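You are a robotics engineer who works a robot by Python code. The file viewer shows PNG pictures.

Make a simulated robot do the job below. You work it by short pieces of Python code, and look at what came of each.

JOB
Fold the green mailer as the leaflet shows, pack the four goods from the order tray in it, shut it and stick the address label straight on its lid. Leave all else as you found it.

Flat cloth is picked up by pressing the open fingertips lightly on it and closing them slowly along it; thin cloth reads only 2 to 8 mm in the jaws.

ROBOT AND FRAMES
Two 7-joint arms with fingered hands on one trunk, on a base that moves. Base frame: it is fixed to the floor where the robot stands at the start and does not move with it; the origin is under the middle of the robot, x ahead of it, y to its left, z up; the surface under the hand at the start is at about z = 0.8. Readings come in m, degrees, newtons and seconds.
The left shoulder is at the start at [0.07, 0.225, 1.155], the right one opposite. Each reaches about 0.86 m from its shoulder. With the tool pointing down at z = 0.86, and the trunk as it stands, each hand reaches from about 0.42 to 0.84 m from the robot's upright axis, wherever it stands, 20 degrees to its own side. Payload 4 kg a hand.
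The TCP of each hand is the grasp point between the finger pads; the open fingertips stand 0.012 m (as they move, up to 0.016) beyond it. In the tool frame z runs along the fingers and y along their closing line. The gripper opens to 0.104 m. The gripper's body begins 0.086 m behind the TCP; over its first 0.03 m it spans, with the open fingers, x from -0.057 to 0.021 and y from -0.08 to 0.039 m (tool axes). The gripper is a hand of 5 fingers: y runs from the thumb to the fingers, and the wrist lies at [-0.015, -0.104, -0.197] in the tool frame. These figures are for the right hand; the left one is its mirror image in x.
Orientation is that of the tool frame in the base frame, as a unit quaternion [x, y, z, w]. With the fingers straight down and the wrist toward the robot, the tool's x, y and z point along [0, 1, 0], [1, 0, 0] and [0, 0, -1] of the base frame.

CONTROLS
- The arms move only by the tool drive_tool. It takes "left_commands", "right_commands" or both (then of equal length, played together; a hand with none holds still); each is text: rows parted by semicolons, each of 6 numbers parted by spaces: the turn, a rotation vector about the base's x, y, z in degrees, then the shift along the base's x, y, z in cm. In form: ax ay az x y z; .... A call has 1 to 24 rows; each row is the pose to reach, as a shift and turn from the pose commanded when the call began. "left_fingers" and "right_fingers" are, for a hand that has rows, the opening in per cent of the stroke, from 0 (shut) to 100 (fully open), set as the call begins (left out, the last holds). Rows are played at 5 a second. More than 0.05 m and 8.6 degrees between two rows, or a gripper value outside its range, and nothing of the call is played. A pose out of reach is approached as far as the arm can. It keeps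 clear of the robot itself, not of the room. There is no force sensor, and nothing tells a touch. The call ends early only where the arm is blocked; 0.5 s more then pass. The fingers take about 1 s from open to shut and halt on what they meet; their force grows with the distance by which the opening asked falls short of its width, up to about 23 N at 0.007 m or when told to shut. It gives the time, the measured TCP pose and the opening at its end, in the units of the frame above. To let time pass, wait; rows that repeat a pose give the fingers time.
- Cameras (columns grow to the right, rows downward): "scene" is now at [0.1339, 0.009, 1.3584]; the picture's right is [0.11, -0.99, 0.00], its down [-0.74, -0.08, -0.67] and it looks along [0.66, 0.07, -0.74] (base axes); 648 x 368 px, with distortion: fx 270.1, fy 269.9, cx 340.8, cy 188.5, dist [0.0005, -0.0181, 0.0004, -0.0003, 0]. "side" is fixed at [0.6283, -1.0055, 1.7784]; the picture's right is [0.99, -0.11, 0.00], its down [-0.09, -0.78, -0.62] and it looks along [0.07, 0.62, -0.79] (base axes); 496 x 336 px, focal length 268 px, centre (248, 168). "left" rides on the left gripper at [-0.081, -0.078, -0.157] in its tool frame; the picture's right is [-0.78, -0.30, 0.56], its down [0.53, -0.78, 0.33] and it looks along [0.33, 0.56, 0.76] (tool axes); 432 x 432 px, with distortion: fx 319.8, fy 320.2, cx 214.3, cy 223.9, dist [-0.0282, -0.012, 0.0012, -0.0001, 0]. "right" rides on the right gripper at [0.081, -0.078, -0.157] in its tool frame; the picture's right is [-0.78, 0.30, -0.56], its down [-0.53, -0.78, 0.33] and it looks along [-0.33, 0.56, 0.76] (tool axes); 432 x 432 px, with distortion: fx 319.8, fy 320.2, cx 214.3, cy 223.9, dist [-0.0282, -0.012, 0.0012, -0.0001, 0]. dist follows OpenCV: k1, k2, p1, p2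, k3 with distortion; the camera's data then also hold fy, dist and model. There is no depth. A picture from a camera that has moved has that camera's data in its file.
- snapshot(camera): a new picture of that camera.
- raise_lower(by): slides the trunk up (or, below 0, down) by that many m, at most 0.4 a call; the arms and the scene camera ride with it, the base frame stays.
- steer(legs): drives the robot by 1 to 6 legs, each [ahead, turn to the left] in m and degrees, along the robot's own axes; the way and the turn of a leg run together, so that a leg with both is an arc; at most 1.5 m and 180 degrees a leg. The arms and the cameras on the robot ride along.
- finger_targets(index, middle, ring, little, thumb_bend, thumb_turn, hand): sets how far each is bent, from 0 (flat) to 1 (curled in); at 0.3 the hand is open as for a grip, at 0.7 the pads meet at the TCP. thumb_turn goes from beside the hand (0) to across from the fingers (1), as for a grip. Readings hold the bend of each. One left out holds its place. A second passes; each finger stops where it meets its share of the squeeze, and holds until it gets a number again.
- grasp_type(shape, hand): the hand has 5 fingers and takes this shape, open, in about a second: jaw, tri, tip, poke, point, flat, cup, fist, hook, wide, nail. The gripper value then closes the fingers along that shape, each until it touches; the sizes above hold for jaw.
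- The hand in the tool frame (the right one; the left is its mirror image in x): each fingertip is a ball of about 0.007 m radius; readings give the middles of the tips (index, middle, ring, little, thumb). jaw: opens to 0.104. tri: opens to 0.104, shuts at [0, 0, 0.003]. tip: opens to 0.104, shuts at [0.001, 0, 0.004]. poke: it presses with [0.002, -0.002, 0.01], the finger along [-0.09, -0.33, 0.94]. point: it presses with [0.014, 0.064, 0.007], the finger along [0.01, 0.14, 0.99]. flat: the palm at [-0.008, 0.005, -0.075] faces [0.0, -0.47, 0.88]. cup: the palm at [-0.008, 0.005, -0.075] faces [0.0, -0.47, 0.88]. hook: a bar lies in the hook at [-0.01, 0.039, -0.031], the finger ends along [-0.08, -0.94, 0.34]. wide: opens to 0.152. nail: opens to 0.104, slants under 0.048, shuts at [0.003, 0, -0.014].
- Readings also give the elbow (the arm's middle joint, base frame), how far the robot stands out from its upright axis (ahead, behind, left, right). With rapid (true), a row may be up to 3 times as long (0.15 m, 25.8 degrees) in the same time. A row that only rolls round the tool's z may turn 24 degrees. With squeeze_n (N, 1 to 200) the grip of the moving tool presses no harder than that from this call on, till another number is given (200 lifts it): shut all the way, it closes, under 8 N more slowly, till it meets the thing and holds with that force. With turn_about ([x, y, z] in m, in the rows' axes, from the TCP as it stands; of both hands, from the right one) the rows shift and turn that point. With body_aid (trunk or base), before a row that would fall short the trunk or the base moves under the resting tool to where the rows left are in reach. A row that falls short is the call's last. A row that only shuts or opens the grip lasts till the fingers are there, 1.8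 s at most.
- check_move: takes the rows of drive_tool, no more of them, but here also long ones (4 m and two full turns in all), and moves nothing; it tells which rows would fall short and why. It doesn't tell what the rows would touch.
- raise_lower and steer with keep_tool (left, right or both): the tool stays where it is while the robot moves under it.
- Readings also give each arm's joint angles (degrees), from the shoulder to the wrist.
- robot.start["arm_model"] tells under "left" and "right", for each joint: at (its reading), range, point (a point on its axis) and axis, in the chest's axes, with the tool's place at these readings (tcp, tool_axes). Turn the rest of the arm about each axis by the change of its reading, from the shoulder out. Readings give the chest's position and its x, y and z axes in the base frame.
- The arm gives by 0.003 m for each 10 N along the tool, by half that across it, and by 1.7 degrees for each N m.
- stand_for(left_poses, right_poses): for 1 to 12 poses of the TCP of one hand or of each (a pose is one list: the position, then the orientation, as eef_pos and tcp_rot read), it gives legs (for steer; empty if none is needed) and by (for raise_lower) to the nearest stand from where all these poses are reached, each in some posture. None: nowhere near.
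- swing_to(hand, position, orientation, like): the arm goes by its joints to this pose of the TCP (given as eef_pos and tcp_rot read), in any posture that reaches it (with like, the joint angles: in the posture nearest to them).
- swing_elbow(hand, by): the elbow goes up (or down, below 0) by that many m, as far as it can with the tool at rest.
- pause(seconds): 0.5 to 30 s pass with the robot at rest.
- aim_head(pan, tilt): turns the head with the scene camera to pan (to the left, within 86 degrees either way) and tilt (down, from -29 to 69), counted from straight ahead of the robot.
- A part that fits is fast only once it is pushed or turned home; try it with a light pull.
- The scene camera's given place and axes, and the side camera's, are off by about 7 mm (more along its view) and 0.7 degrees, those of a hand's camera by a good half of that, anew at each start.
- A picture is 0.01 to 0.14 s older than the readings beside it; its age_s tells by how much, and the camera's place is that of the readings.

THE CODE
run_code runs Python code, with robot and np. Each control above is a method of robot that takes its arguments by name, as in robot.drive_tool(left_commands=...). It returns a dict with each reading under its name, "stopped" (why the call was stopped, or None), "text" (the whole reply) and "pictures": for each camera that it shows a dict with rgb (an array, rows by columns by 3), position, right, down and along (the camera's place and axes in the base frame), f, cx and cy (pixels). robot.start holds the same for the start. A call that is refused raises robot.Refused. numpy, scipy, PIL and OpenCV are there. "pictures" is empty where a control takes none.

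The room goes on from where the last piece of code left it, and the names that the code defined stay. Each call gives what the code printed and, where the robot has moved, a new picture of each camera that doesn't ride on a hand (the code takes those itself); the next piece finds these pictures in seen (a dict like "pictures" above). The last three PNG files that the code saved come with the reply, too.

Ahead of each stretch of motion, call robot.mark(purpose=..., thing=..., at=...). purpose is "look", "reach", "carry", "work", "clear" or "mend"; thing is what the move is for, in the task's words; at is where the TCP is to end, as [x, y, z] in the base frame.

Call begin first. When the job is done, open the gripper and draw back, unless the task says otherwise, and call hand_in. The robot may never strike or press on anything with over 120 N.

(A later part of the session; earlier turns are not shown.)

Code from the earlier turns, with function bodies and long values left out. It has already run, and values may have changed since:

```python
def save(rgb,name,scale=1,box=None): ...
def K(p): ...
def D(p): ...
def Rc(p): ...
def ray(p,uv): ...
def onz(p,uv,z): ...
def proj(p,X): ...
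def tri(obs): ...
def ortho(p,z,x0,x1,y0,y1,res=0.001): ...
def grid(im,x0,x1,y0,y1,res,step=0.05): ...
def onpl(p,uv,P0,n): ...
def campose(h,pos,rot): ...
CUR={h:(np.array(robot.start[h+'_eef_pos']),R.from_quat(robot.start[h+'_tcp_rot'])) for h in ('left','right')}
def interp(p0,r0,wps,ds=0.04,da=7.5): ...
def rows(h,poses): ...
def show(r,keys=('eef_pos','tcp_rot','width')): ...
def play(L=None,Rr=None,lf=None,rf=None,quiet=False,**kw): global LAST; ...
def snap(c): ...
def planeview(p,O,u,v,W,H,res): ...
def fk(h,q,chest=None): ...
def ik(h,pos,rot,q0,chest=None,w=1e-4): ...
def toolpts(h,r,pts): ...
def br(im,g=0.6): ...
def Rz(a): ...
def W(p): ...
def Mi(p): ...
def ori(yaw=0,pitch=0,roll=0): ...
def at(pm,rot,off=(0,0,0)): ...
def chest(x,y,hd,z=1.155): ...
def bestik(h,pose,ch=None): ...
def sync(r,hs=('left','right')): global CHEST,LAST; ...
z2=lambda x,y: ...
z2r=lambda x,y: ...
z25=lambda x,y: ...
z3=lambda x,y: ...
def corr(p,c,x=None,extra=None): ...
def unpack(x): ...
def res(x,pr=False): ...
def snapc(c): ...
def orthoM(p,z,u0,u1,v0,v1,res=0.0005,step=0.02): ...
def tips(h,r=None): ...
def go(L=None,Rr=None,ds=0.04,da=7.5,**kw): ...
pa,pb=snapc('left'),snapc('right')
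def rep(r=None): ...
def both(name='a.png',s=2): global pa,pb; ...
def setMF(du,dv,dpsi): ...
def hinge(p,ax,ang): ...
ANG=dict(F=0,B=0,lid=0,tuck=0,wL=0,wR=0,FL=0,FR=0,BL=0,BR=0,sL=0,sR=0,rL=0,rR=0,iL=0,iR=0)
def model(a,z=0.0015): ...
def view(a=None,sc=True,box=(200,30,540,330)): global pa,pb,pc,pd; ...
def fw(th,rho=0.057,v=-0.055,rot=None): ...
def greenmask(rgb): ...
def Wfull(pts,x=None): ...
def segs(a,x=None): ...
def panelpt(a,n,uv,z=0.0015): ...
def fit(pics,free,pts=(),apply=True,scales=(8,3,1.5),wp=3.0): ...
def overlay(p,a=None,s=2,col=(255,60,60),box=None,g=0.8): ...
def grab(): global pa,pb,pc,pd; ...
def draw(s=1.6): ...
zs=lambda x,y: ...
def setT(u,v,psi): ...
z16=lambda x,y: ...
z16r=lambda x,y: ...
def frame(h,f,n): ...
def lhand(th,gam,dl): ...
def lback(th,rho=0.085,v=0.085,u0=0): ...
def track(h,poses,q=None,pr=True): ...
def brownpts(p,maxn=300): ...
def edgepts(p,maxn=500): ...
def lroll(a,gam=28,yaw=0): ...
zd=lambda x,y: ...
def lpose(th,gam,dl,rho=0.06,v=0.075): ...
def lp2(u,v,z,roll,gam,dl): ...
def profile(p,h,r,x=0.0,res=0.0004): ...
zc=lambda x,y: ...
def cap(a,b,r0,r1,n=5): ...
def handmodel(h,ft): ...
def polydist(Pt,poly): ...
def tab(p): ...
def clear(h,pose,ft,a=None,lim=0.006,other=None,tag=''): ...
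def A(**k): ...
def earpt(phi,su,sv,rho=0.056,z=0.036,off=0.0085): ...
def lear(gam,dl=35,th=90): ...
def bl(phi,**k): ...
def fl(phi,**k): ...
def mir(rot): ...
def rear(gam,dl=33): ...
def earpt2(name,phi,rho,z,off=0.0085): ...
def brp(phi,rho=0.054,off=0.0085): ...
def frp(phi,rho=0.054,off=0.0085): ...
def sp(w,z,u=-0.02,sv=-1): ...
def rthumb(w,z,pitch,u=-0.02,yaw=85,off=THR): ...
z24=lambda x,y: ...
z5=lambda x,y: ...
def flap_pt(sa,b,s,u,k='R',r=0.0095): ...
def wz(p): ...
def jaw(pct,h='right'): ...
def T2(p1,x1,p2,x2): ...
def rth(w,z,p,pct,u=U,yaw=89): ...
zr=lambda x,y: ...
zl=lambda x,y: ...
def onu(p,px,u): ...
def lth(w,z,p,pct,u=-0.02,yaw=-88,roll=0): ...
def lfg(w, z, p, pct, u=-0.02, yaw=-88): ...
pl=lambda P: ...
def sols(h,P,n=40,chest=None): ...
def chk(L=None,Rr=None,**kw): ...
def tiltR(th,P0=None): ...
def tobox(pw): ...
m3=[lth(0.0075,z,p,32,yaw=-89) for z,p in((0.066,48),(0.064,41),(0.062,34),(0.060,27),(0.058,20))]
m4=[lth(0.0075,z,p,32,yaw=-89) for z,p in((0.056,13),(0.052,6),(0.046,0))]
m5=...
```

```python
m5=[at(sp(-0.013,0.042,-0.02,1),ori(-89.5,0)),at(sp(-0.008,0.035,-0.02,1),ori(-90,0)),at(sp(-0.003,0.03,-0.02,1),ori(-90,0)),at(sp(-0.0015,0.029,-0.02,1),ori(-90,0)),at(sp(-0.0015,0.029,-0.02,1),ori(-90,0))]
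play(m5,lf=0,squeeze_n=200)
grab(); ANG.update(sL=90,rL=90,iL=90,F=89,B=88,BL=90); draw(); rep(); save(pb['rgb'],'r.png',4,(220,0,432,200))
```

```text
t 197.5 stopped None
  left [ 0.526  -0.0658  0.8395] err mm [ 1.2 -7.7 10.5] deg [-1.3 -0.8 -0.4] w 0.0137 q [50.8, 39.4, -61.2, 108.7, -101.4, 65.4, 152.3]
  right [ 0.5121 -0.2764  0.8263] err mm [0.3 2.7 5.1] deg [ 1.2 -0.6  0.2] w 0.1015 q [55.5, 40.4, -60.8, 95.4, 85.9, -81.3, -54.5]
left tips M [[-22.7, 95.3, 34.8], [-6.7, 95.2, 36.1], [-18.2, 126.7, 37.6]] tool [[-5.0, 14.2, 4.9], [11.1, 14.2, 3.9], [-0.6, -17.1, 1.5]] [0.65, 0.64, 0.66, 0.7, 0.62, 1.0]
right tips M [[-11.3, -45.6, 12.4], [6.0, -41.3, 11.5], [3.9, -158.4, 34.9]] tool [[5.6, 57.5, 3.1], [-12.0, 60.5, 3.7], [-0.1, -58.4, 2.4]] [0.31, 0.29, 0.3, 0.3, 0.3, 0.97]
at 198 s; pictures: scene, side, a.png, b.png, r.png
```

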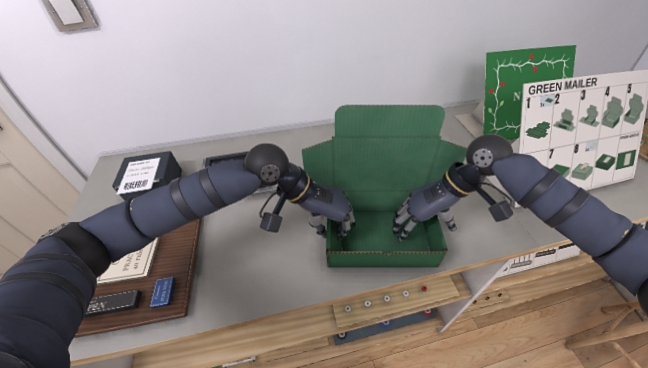

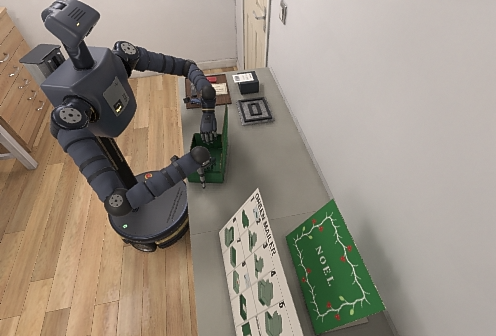

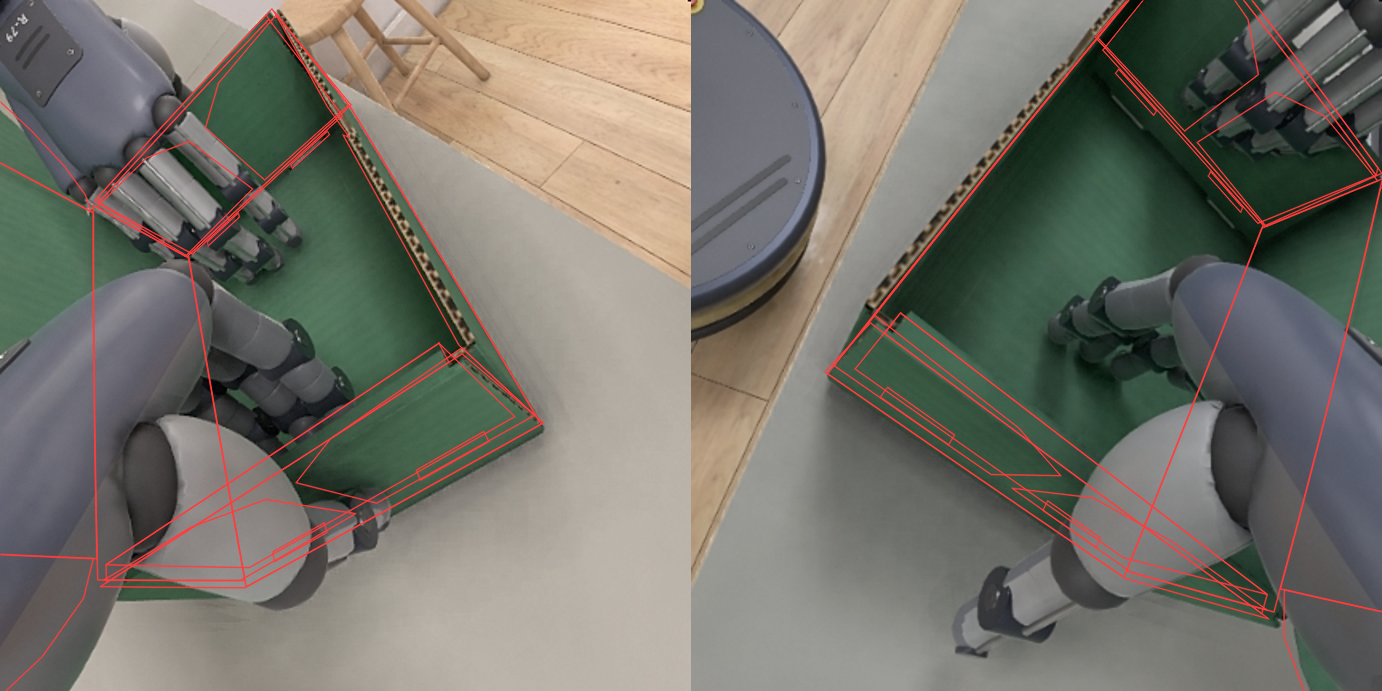

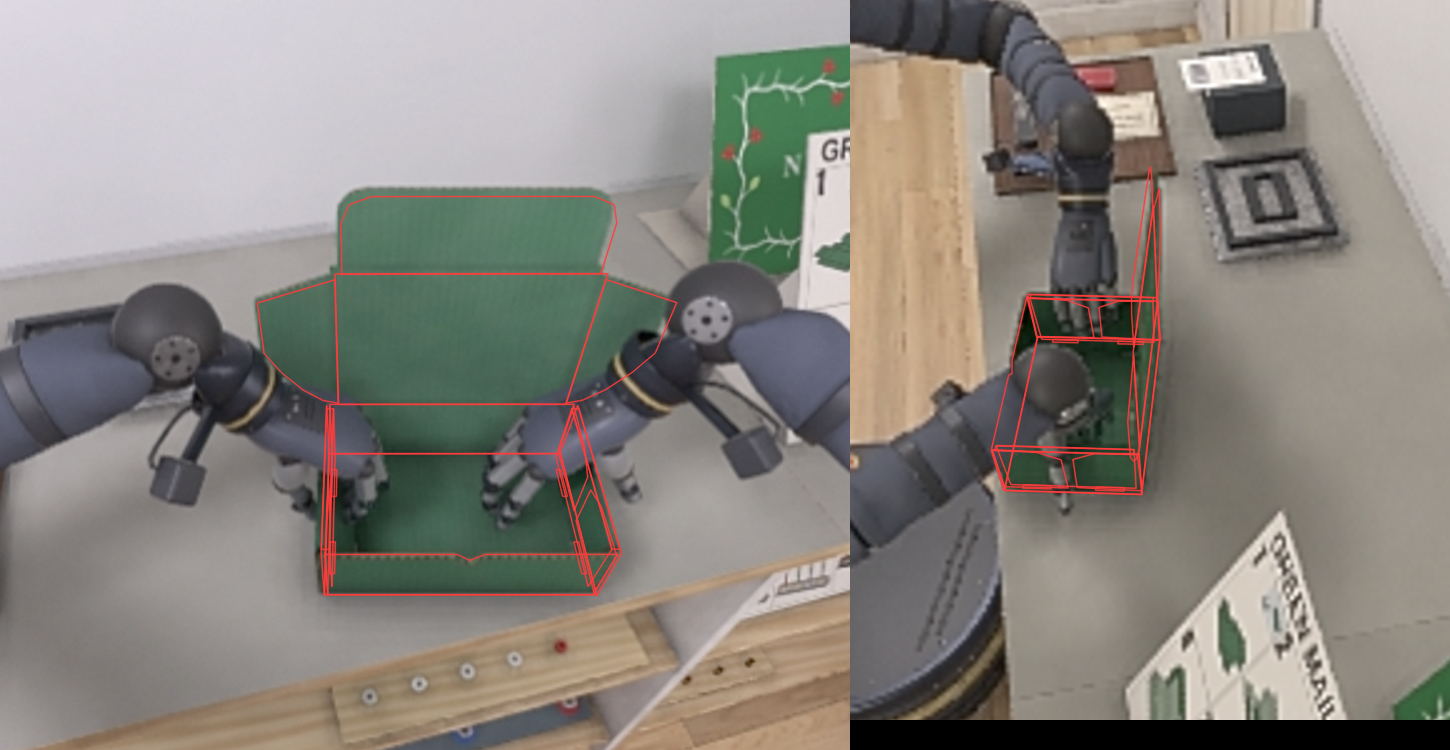

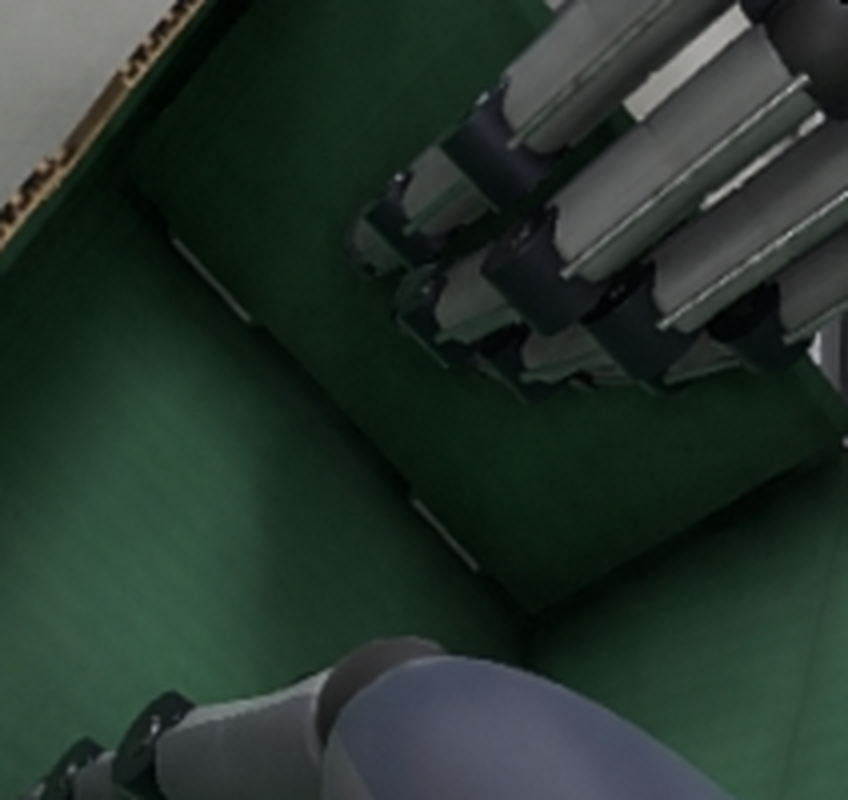

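```python
m6=[at(sp(-0.006,0.038,-0.02,1),ori(-90,0)),at(sp(-0.007,0.043,-0.02,1),ori(-90,0)),at(sp(-0.005,0.043,-0.02,1),ori(-90,0))]
robot.mark(purpose='mend',thing='green mailer: left inner flap tabs',at=[float(x) for x in m6[-1][0]])
play(m6)
grab(); draw(); rep(); save(pb['rgb'],'r.png',4,(220,0,432,200))
```

```text
t 198.6 stopped None
  left [ 0.5253 -0.0617  0.842 ] err mm [ 1.  -0.1 -1. ] deg [-0.2 -0.2 -0.2] w 0.0124 q [51.3, 39.3, -61.3, 109.0, -101.3, 66.7, 153.4]
  right [ 0.5128 -0.2757  0.8255] err mm [1.  3.4 4.3] deg [ 1.  -0.3  0.4] w 0.1005 q [55.6, 40.4, -60.9, 95.5, 85.9, -81.5, -54.4]
left tips M [[-24.0, 99.3, 37.1], [-8.4, 99.2, 36.7], [-19.2, 130.9, 38.6]] tool [[-5.0, 14.2, 4.9], [10.6, 14.3, 5.4], [-0.3, -17.4, 3.3]] [0.65, 0.64, 0.66, 0.7, 0.62, 1.0]
right tips M [[-10.9, -44.9, 11.5], [4.7, -44.7, 11.6], [4.8, -157.6, 34.3]] tool [[5.6, 57.5, 3.1], [-10.0, 56.3, 3.2], [-0.1, -58.4, 2.4]] [0.31, 0.32, 0.3, 0.3, 0.3, 0.97]
at 199 s; pictures: scene, side, a.png, b.png, r.png
```

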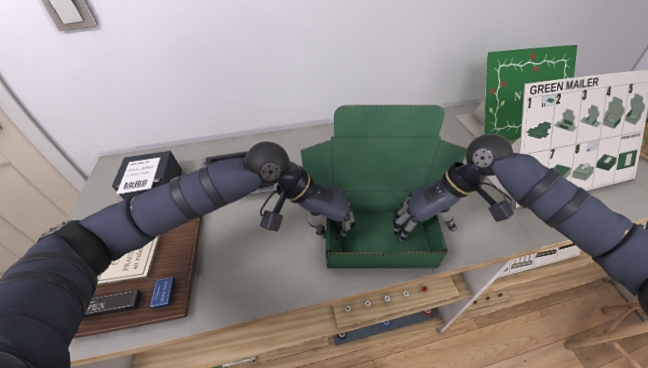

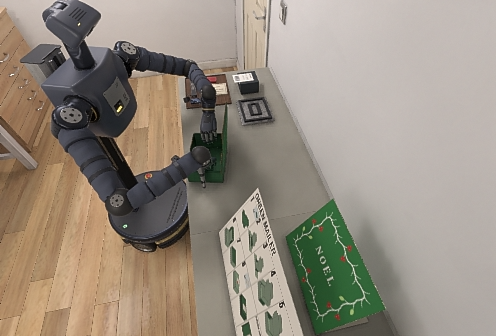

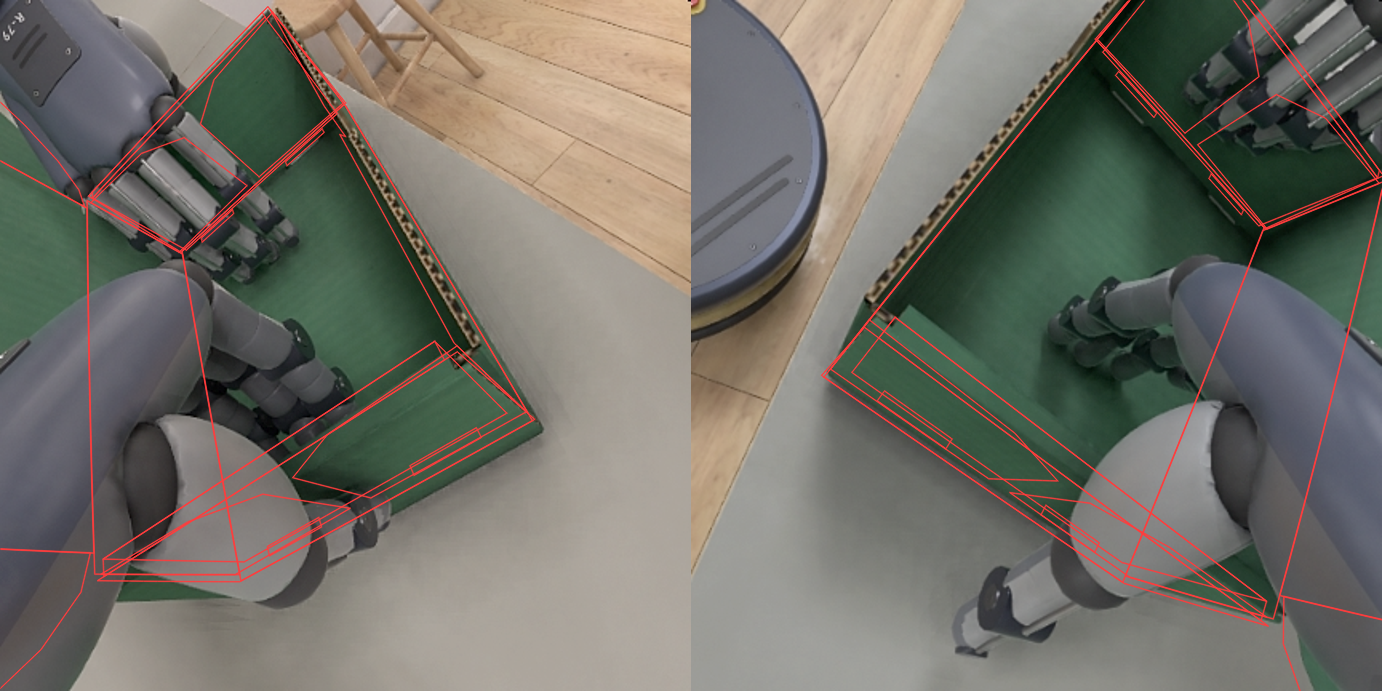

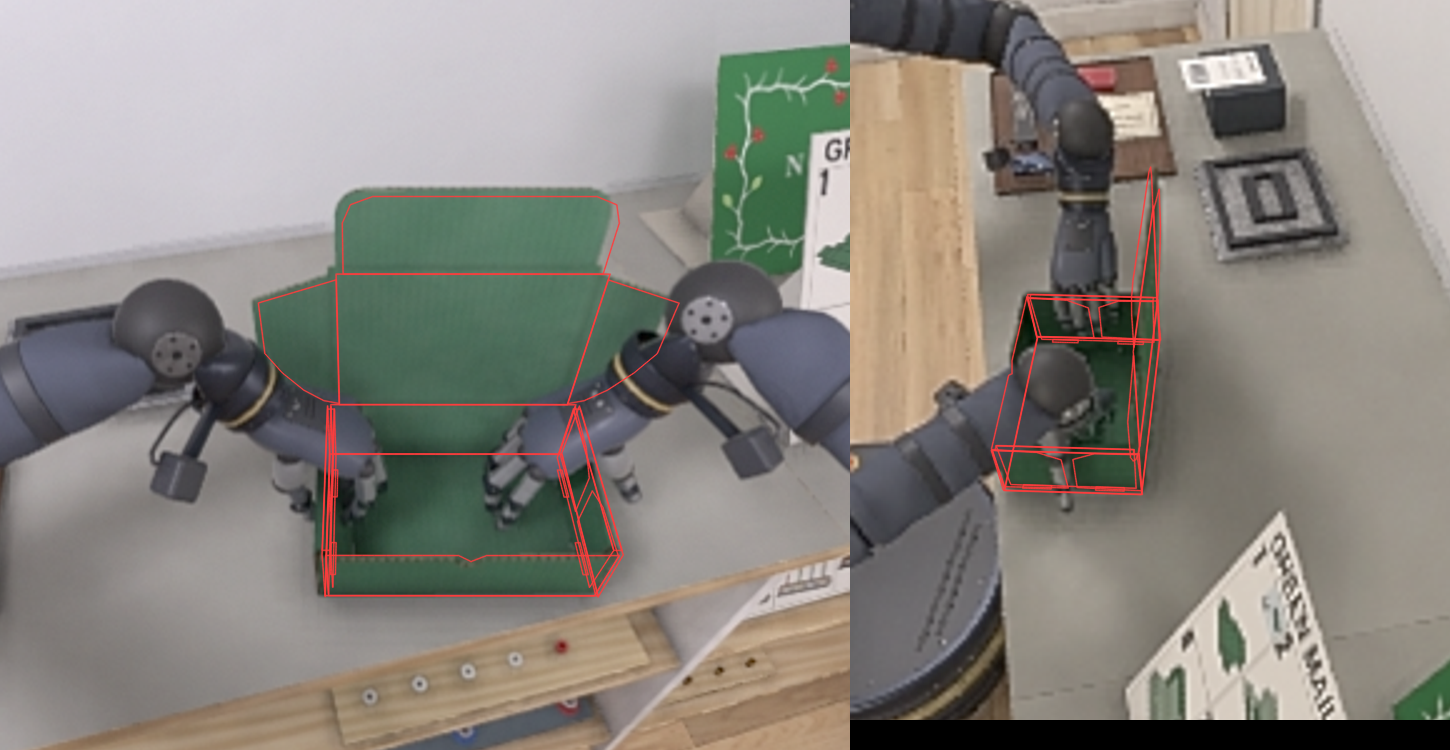

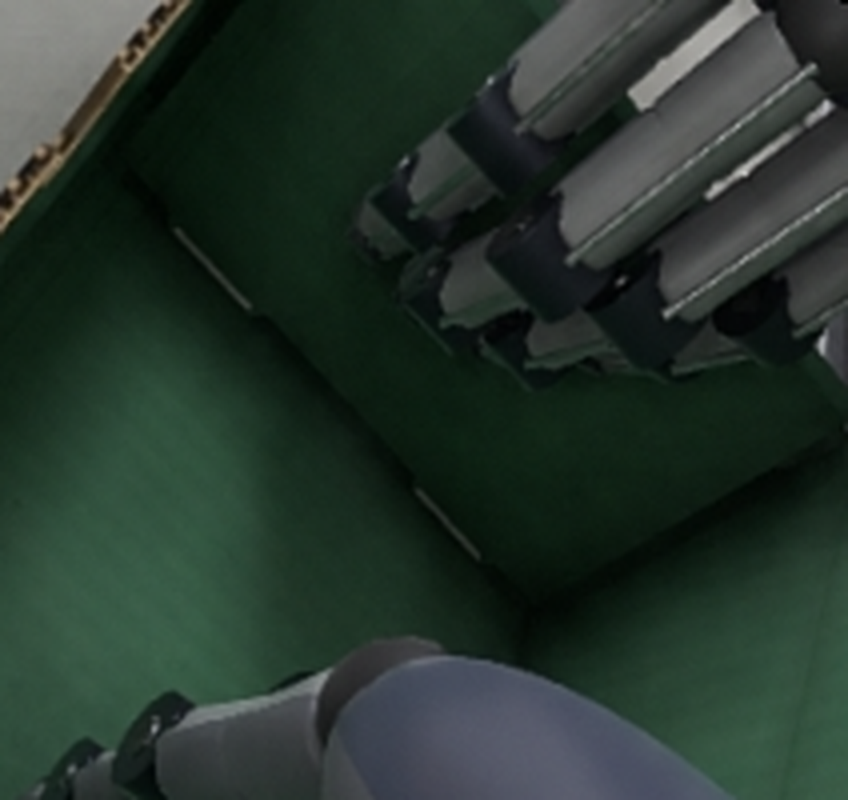

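```python
save(pa['rgb'],'l.png',8,(240,170,360,290)); save(np.clip(pb['rgb'].astype(float)*2.6,0,255),'r.png',6,(240,0,432,170)); save(np.clip(pc['rgb'].astype(float)*1.6,0,255),'s.png',10,(300,190,380,280))
```

```text
at 199 s; pictures: l.png, r.png, s.png
```

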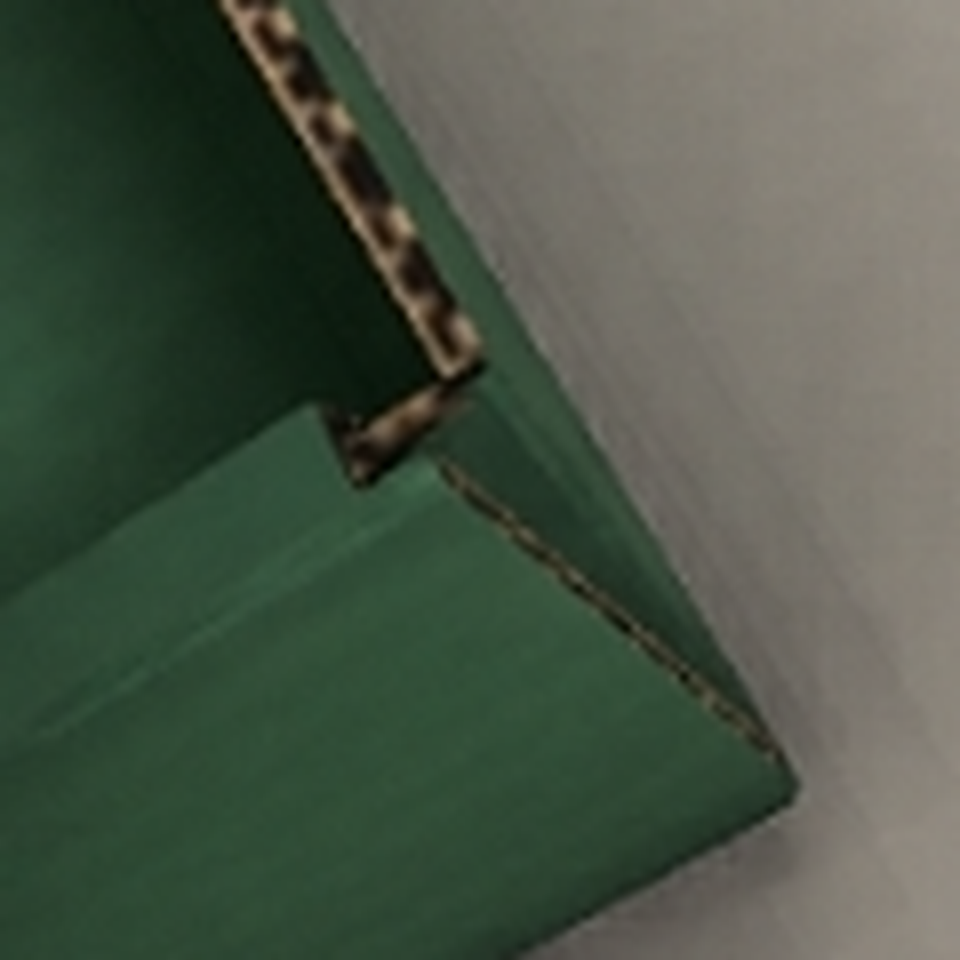

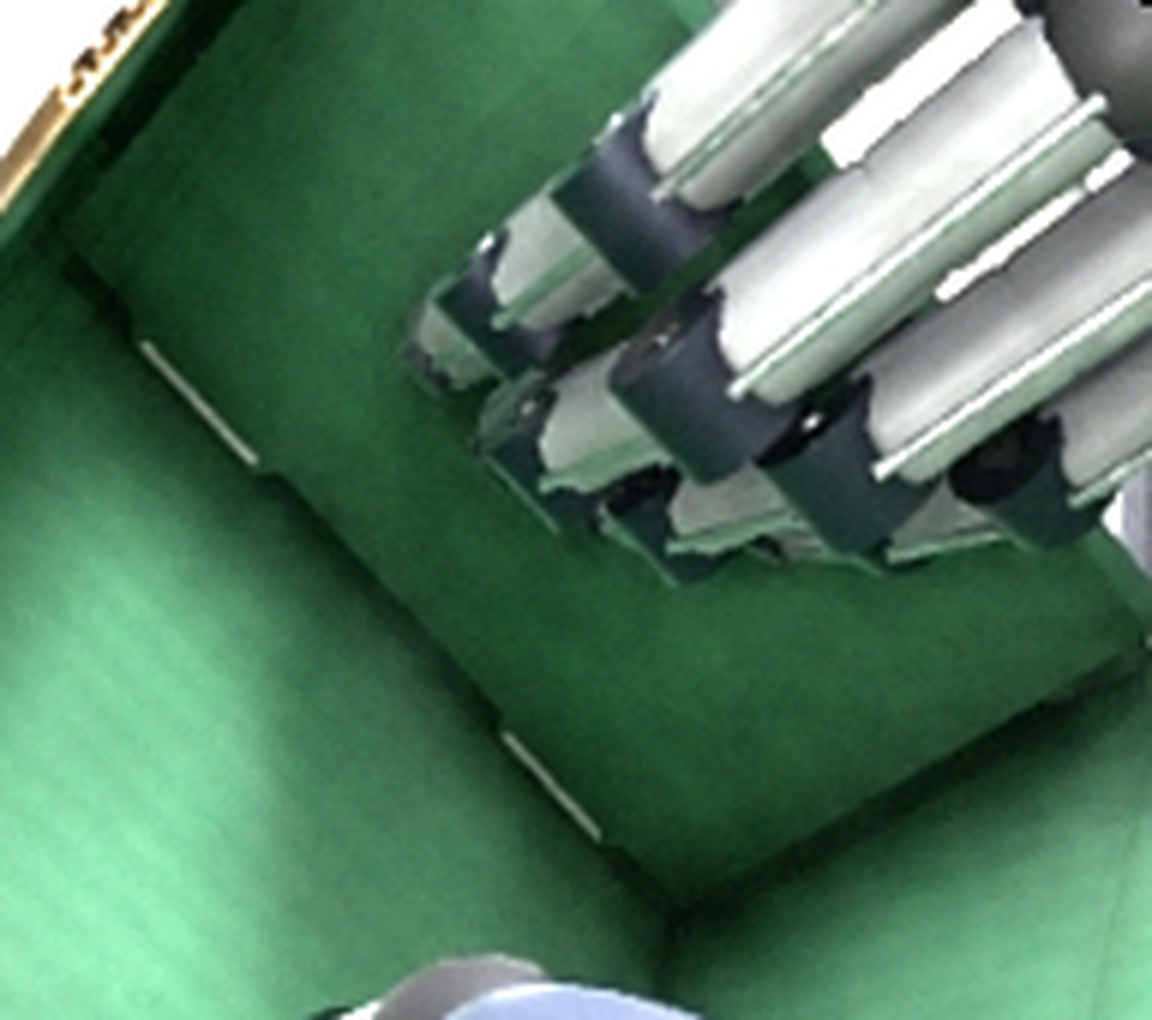

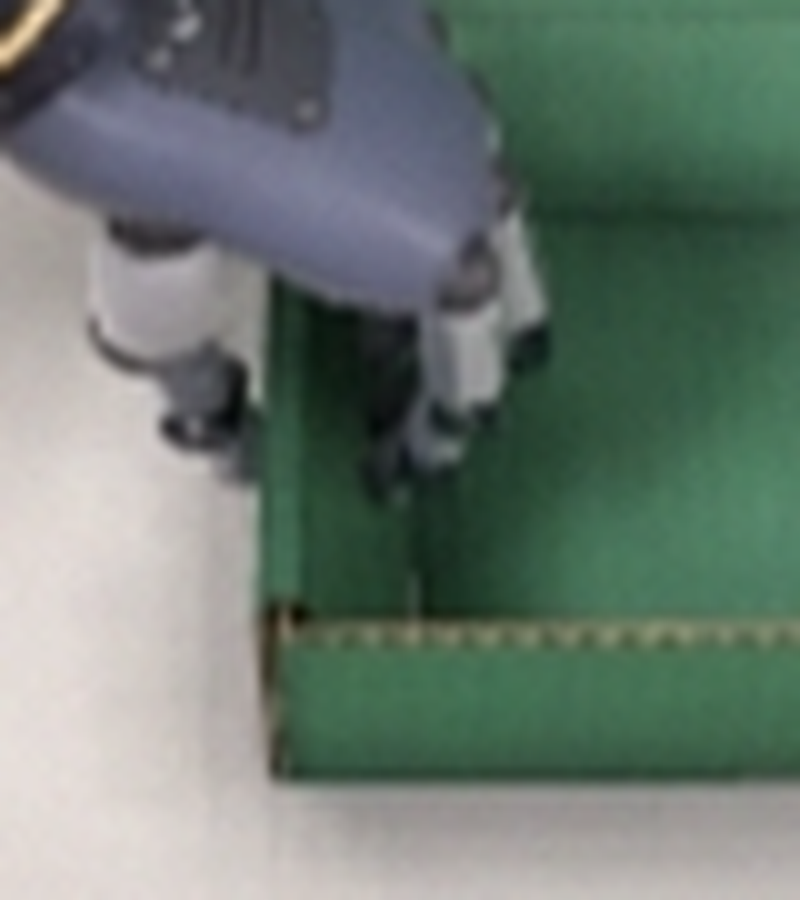

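```python
l8=lambda x,y:(240+x/8-.5,170+y/8-.5); r6=lambda x,y:(240+x/6-.5,y/6-.5); s10=lambda x,y:(300+x/10-.5,190+y/10-.5)
ANG.update(sL=86,rL=60,iL=105,F=87,B=86)
pts=[(pa,'base',(-0.078,0.1195,0.001),l8(797,790)),(pa,'sL',(-0.078,0.192,0),l8(440,460)),(pa,'rL',(-0.074,0.192,0),l8(360,487)),(pa,'rL',(-0.074,0.1985,0),l8(312,405)),(pa,'F',(-0.15,0.1155),l8(465,368)),(pa,'sL',(0.078,0.192,0),z16(118,601)),
(pb,'iL',(-0.053,0.272,0),r6(146,345)),(pb,'iL',(-0.029,0.272,0),r6(255,462)),(pb,'iL',(0.029,0.272,0),r6(505,735)),(pb,'iL',(0.053,0.272,0),r6(598,835)),(pb,'iL',(0.0705,0.2695,0),r6(680,905)),(pb,'F',(-0.15,-0.1155,0),z16r(864,299)),(pb,'base',(-0.078,-0.1195,0.001),z16r(826,375)),
(pc,'iL',(-0.04,0.272,0),s10(413,600)),(pc,'F',(-0.15,0.1155),s10(285,632)),(pc,'base',(-0.078,0.1185,0),s10(275,778))]
d=fit([pa,pb,pc],['u','v','psi','F','B','sL','rL','iL'],pts,wp=6)
for n,uv in (('sL',(0,0.192)),('rL',(0,0.1985)),('iL',(0,0.272))): print(n,wz(panelpt(ANG,n,uv)))
print(np.round(tips('left')*1000,1)); draw()
for px in((146,345),(598,835)):
    print('tab on plane u',[wz(onu(pb,r6(*px),u)) for u in ((-0.053,-0.055) if px[0]<200 else (0.053,0.055))])
```

```text
{'u': -0.5, 'v': 4.1, 'psi': 0.7, 'F': 86.7, 'B': 86.0, 'sL': 88.7, 'rL': 86.2, 'iL': 76.0}
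  resid sL (0.078, 0.192, 0) [-10.2   0.5]
box in table frame [-67.9  -5.2] -13.3
sL [ 1.7 75. ]
rL [-4.7 75.6]
iL [-28.8   6.1]
[[-22.4  95.5  37.1]
 [ -6.8  95.2  36.7]
 [  9.4  96.4  41.8]
 [ 25.5 100.3  54.5]
 [-17.2 127.   38.6]]
tab on plane u [array([-42.1,  16. ]), array([-58.8,  28.5])]
tab on plane u [array([-29.3,   6. ]), array([-25.6,   3.2])]
at 199 s; pictures: a.png, b.png
```

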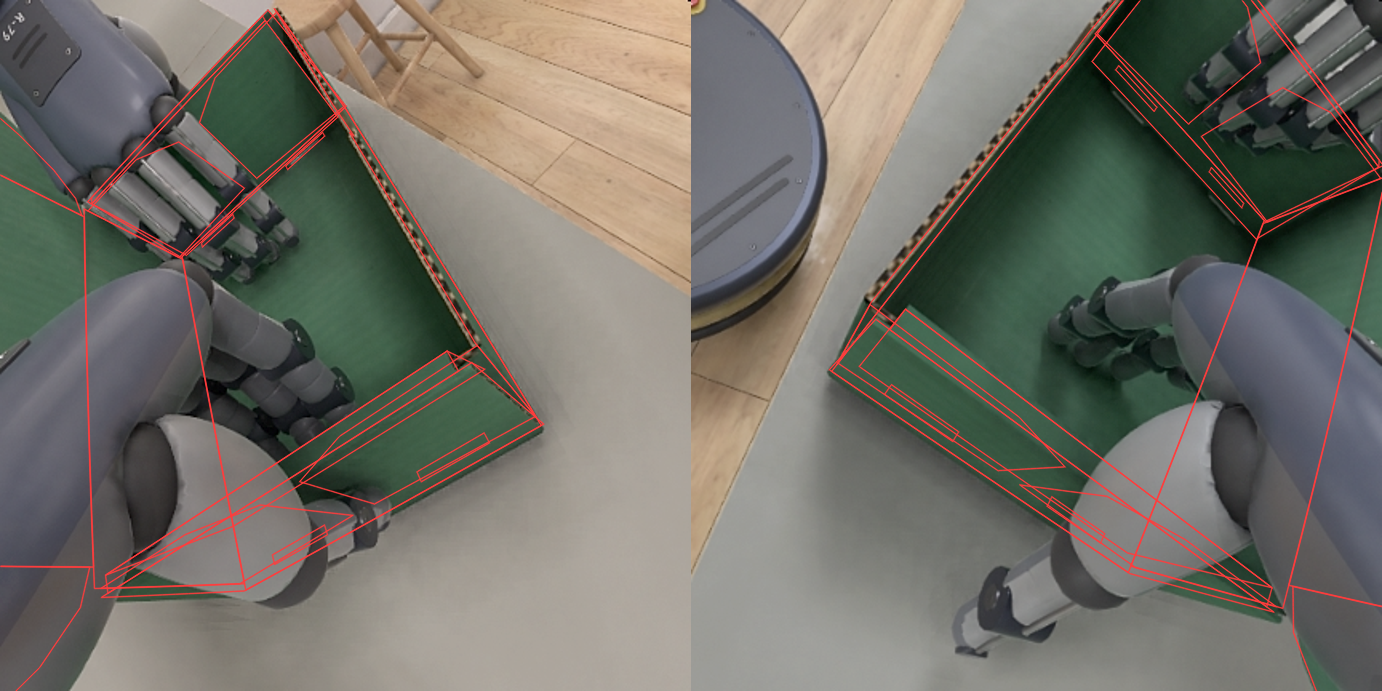

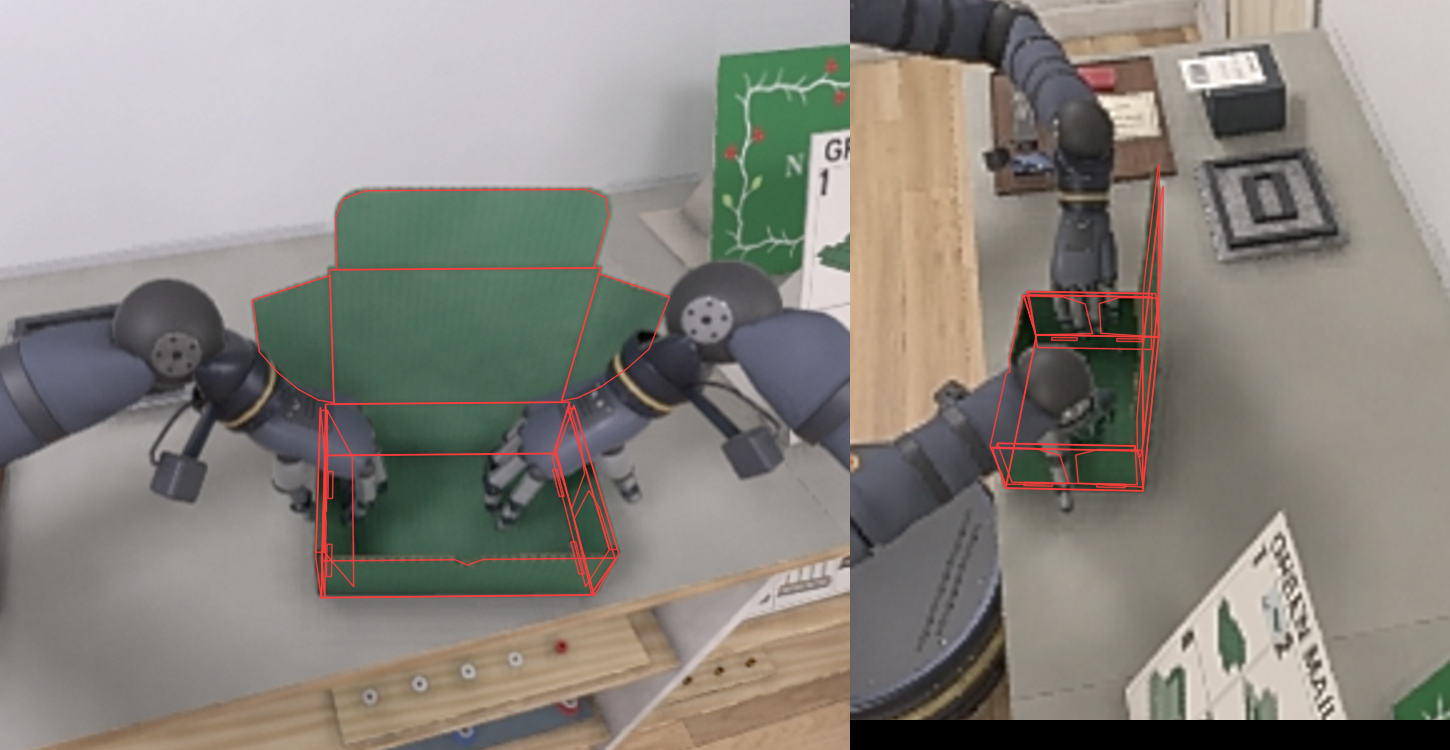

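```python
print(np.round(Mi(CUR['left'][0])*1000,1))
m7=[at(sp(-0.009,0.043,-0.019,1),ori(-90,0)),at(sp(-0.0095,0.041,-0.019,1),ori(-90,0)),at(sp(-0.0105,0.034,-0.019,1),ori(-90,0)),at(sp(-0.0115,0.027,-0.019,1),ori(-90,0)),at(sp(-0.012,0.022,-0.019,1),ori(-90,0))]
robot.mark(purpose='mend',thing='green mailer: left inner flap tabs',at=[float(x) for x in m7[-1][0]])
play(m7,lf=28)
grab(); draw(); rep()
```

```text
[-18.2 109.6  43. ]
t 200.1 stopped None
  left [ 0.5251 -0.0655  0.8213] err mm [ 2.  -0.9 -0.7] deg [0.1 0.1 0.1] w 0.033 q [49.6, 38.6, -62.3, 107.6, -103.4, 65.1, 153.4]
  right [ 0.511  -0.2769  0.8267] err mm [-0.8  2.2  5.5] deg [ 1.1 -0.1  0.5] w 0.1009 q [55.6, 40.4, -60.9, 95.4, 86.0, -81.6, -54.6]
left tips M [[-23.2, 81.2, 17.8], [-6.2, 82.1, 17.0], [-16.6, 128.7, 18.1]] tool [[-6.3, 24.6, 3.5], [10.7, 23.8, 4.2], [0.3, -22.8, 3.2]] [0.57, 0.57, 0.59, 0.59, 0.58, 1.0]
right tips M [[-12.7, -50.3, 12.8], [3.4, -48.4, 11.7], [1.9, -163.2, 35.4]] tool [[5.6, 57.5, 3.1], [-10.6, 58.3, 4.1], [-0.1, -58.4, 2.4]] [0.31, 0.31, 0.3, 0.3, 0.3, 0.97]
at 200 s; pictures: scene, side, a.png, b.png
```

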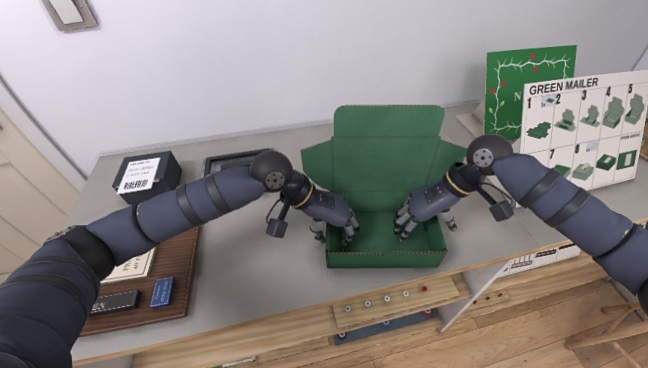

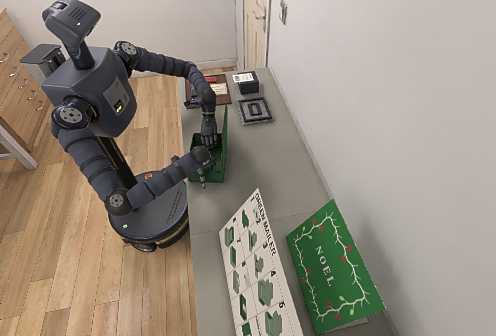

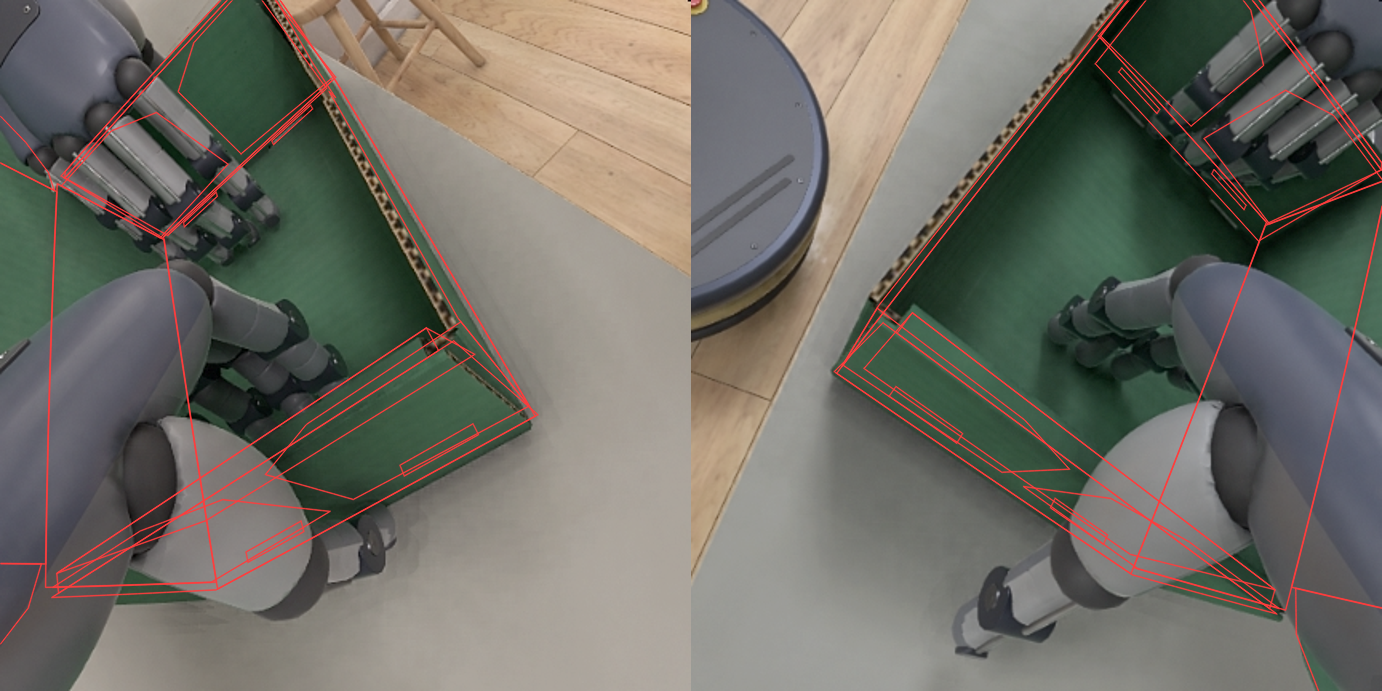

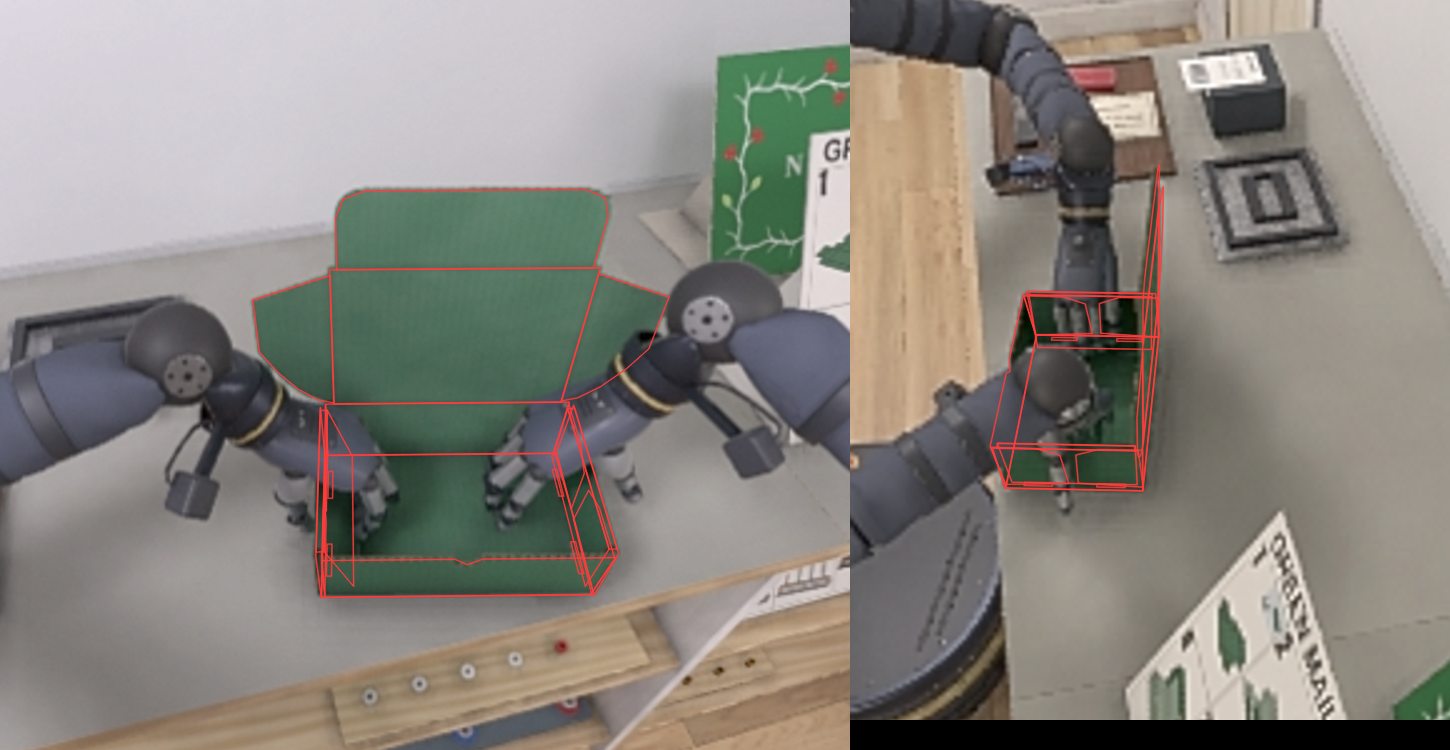

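```python
m8=[at(sp(-0.011,0.0225,-0.019,1),ori(-90,0)),at(sp(-0.009,0.023,-0.019,1),ori(-90,0)),at(sp(-0.006,0.024,-0.019,1),ori(-90,0)),at(sp(-0.003,0.0245,-0.019,1),ori(-90,0)),at(sp(-0.002,0.0245,-0.019,1),ori(-90,0))]
robot.mark(purpose='work',thing='green mailer: left inner flap tabs',at=[float(x) for x in m8[-1][0]])
play(m8,lf=0,squeeze_n=200)
grab(); ANG.update(sL=90,rL=90,iL=90); draw(); rep(); save(np.clip(pb['rgb'].astype(float)*2.6,0,255),'r.png',5,(240,0,432,170))
```

```text
t 201.7 stopped None
  left [ 0.5255 -0.0541  0.8221] err mm [ 1.1  0.6 -2.4] deg [0.2 0.1 0.1] w 0.0191 q [49.2, 40.2, -61.7, 108.3, -102.5, 65.1, 152.5]
  right [ 0.5114 -0.277   0.8269] err mm [-0.4  2.1  5.7] deg [ 1.2 -0.1  0.5] w 0.1013 q [55.6, 40.5, -60.8, 95.4, 86.1, -81.7, -54.7]
left tips M [[-25.0, 102.4, 19.3], [-7.0, 102.0, 19.5], [-17.5, 127.2, 20.8]] tool [[-7.0, 14.8, 2.8], [11.0, 15.2, 2.5], [0.5, -10.0, 1.3]] [0.66, 0.65, 0.64, 0.66, 0.65, 1.0]
right tips M [[-12.3, -50.3, 13.1], [4.3, -47.6, 12.6], [2.3, -163.2, 35.5]] tool [[5.6, 57.5, 3.1], [-11.2, 58.9, 3.3], [-0.1, -58.4, 2.4]] [0.31, 0.3, 0.3, 0.3, 0.3, 0.97]
at 202 s; pictures: scene, side, a.png, b.png, r.png
```

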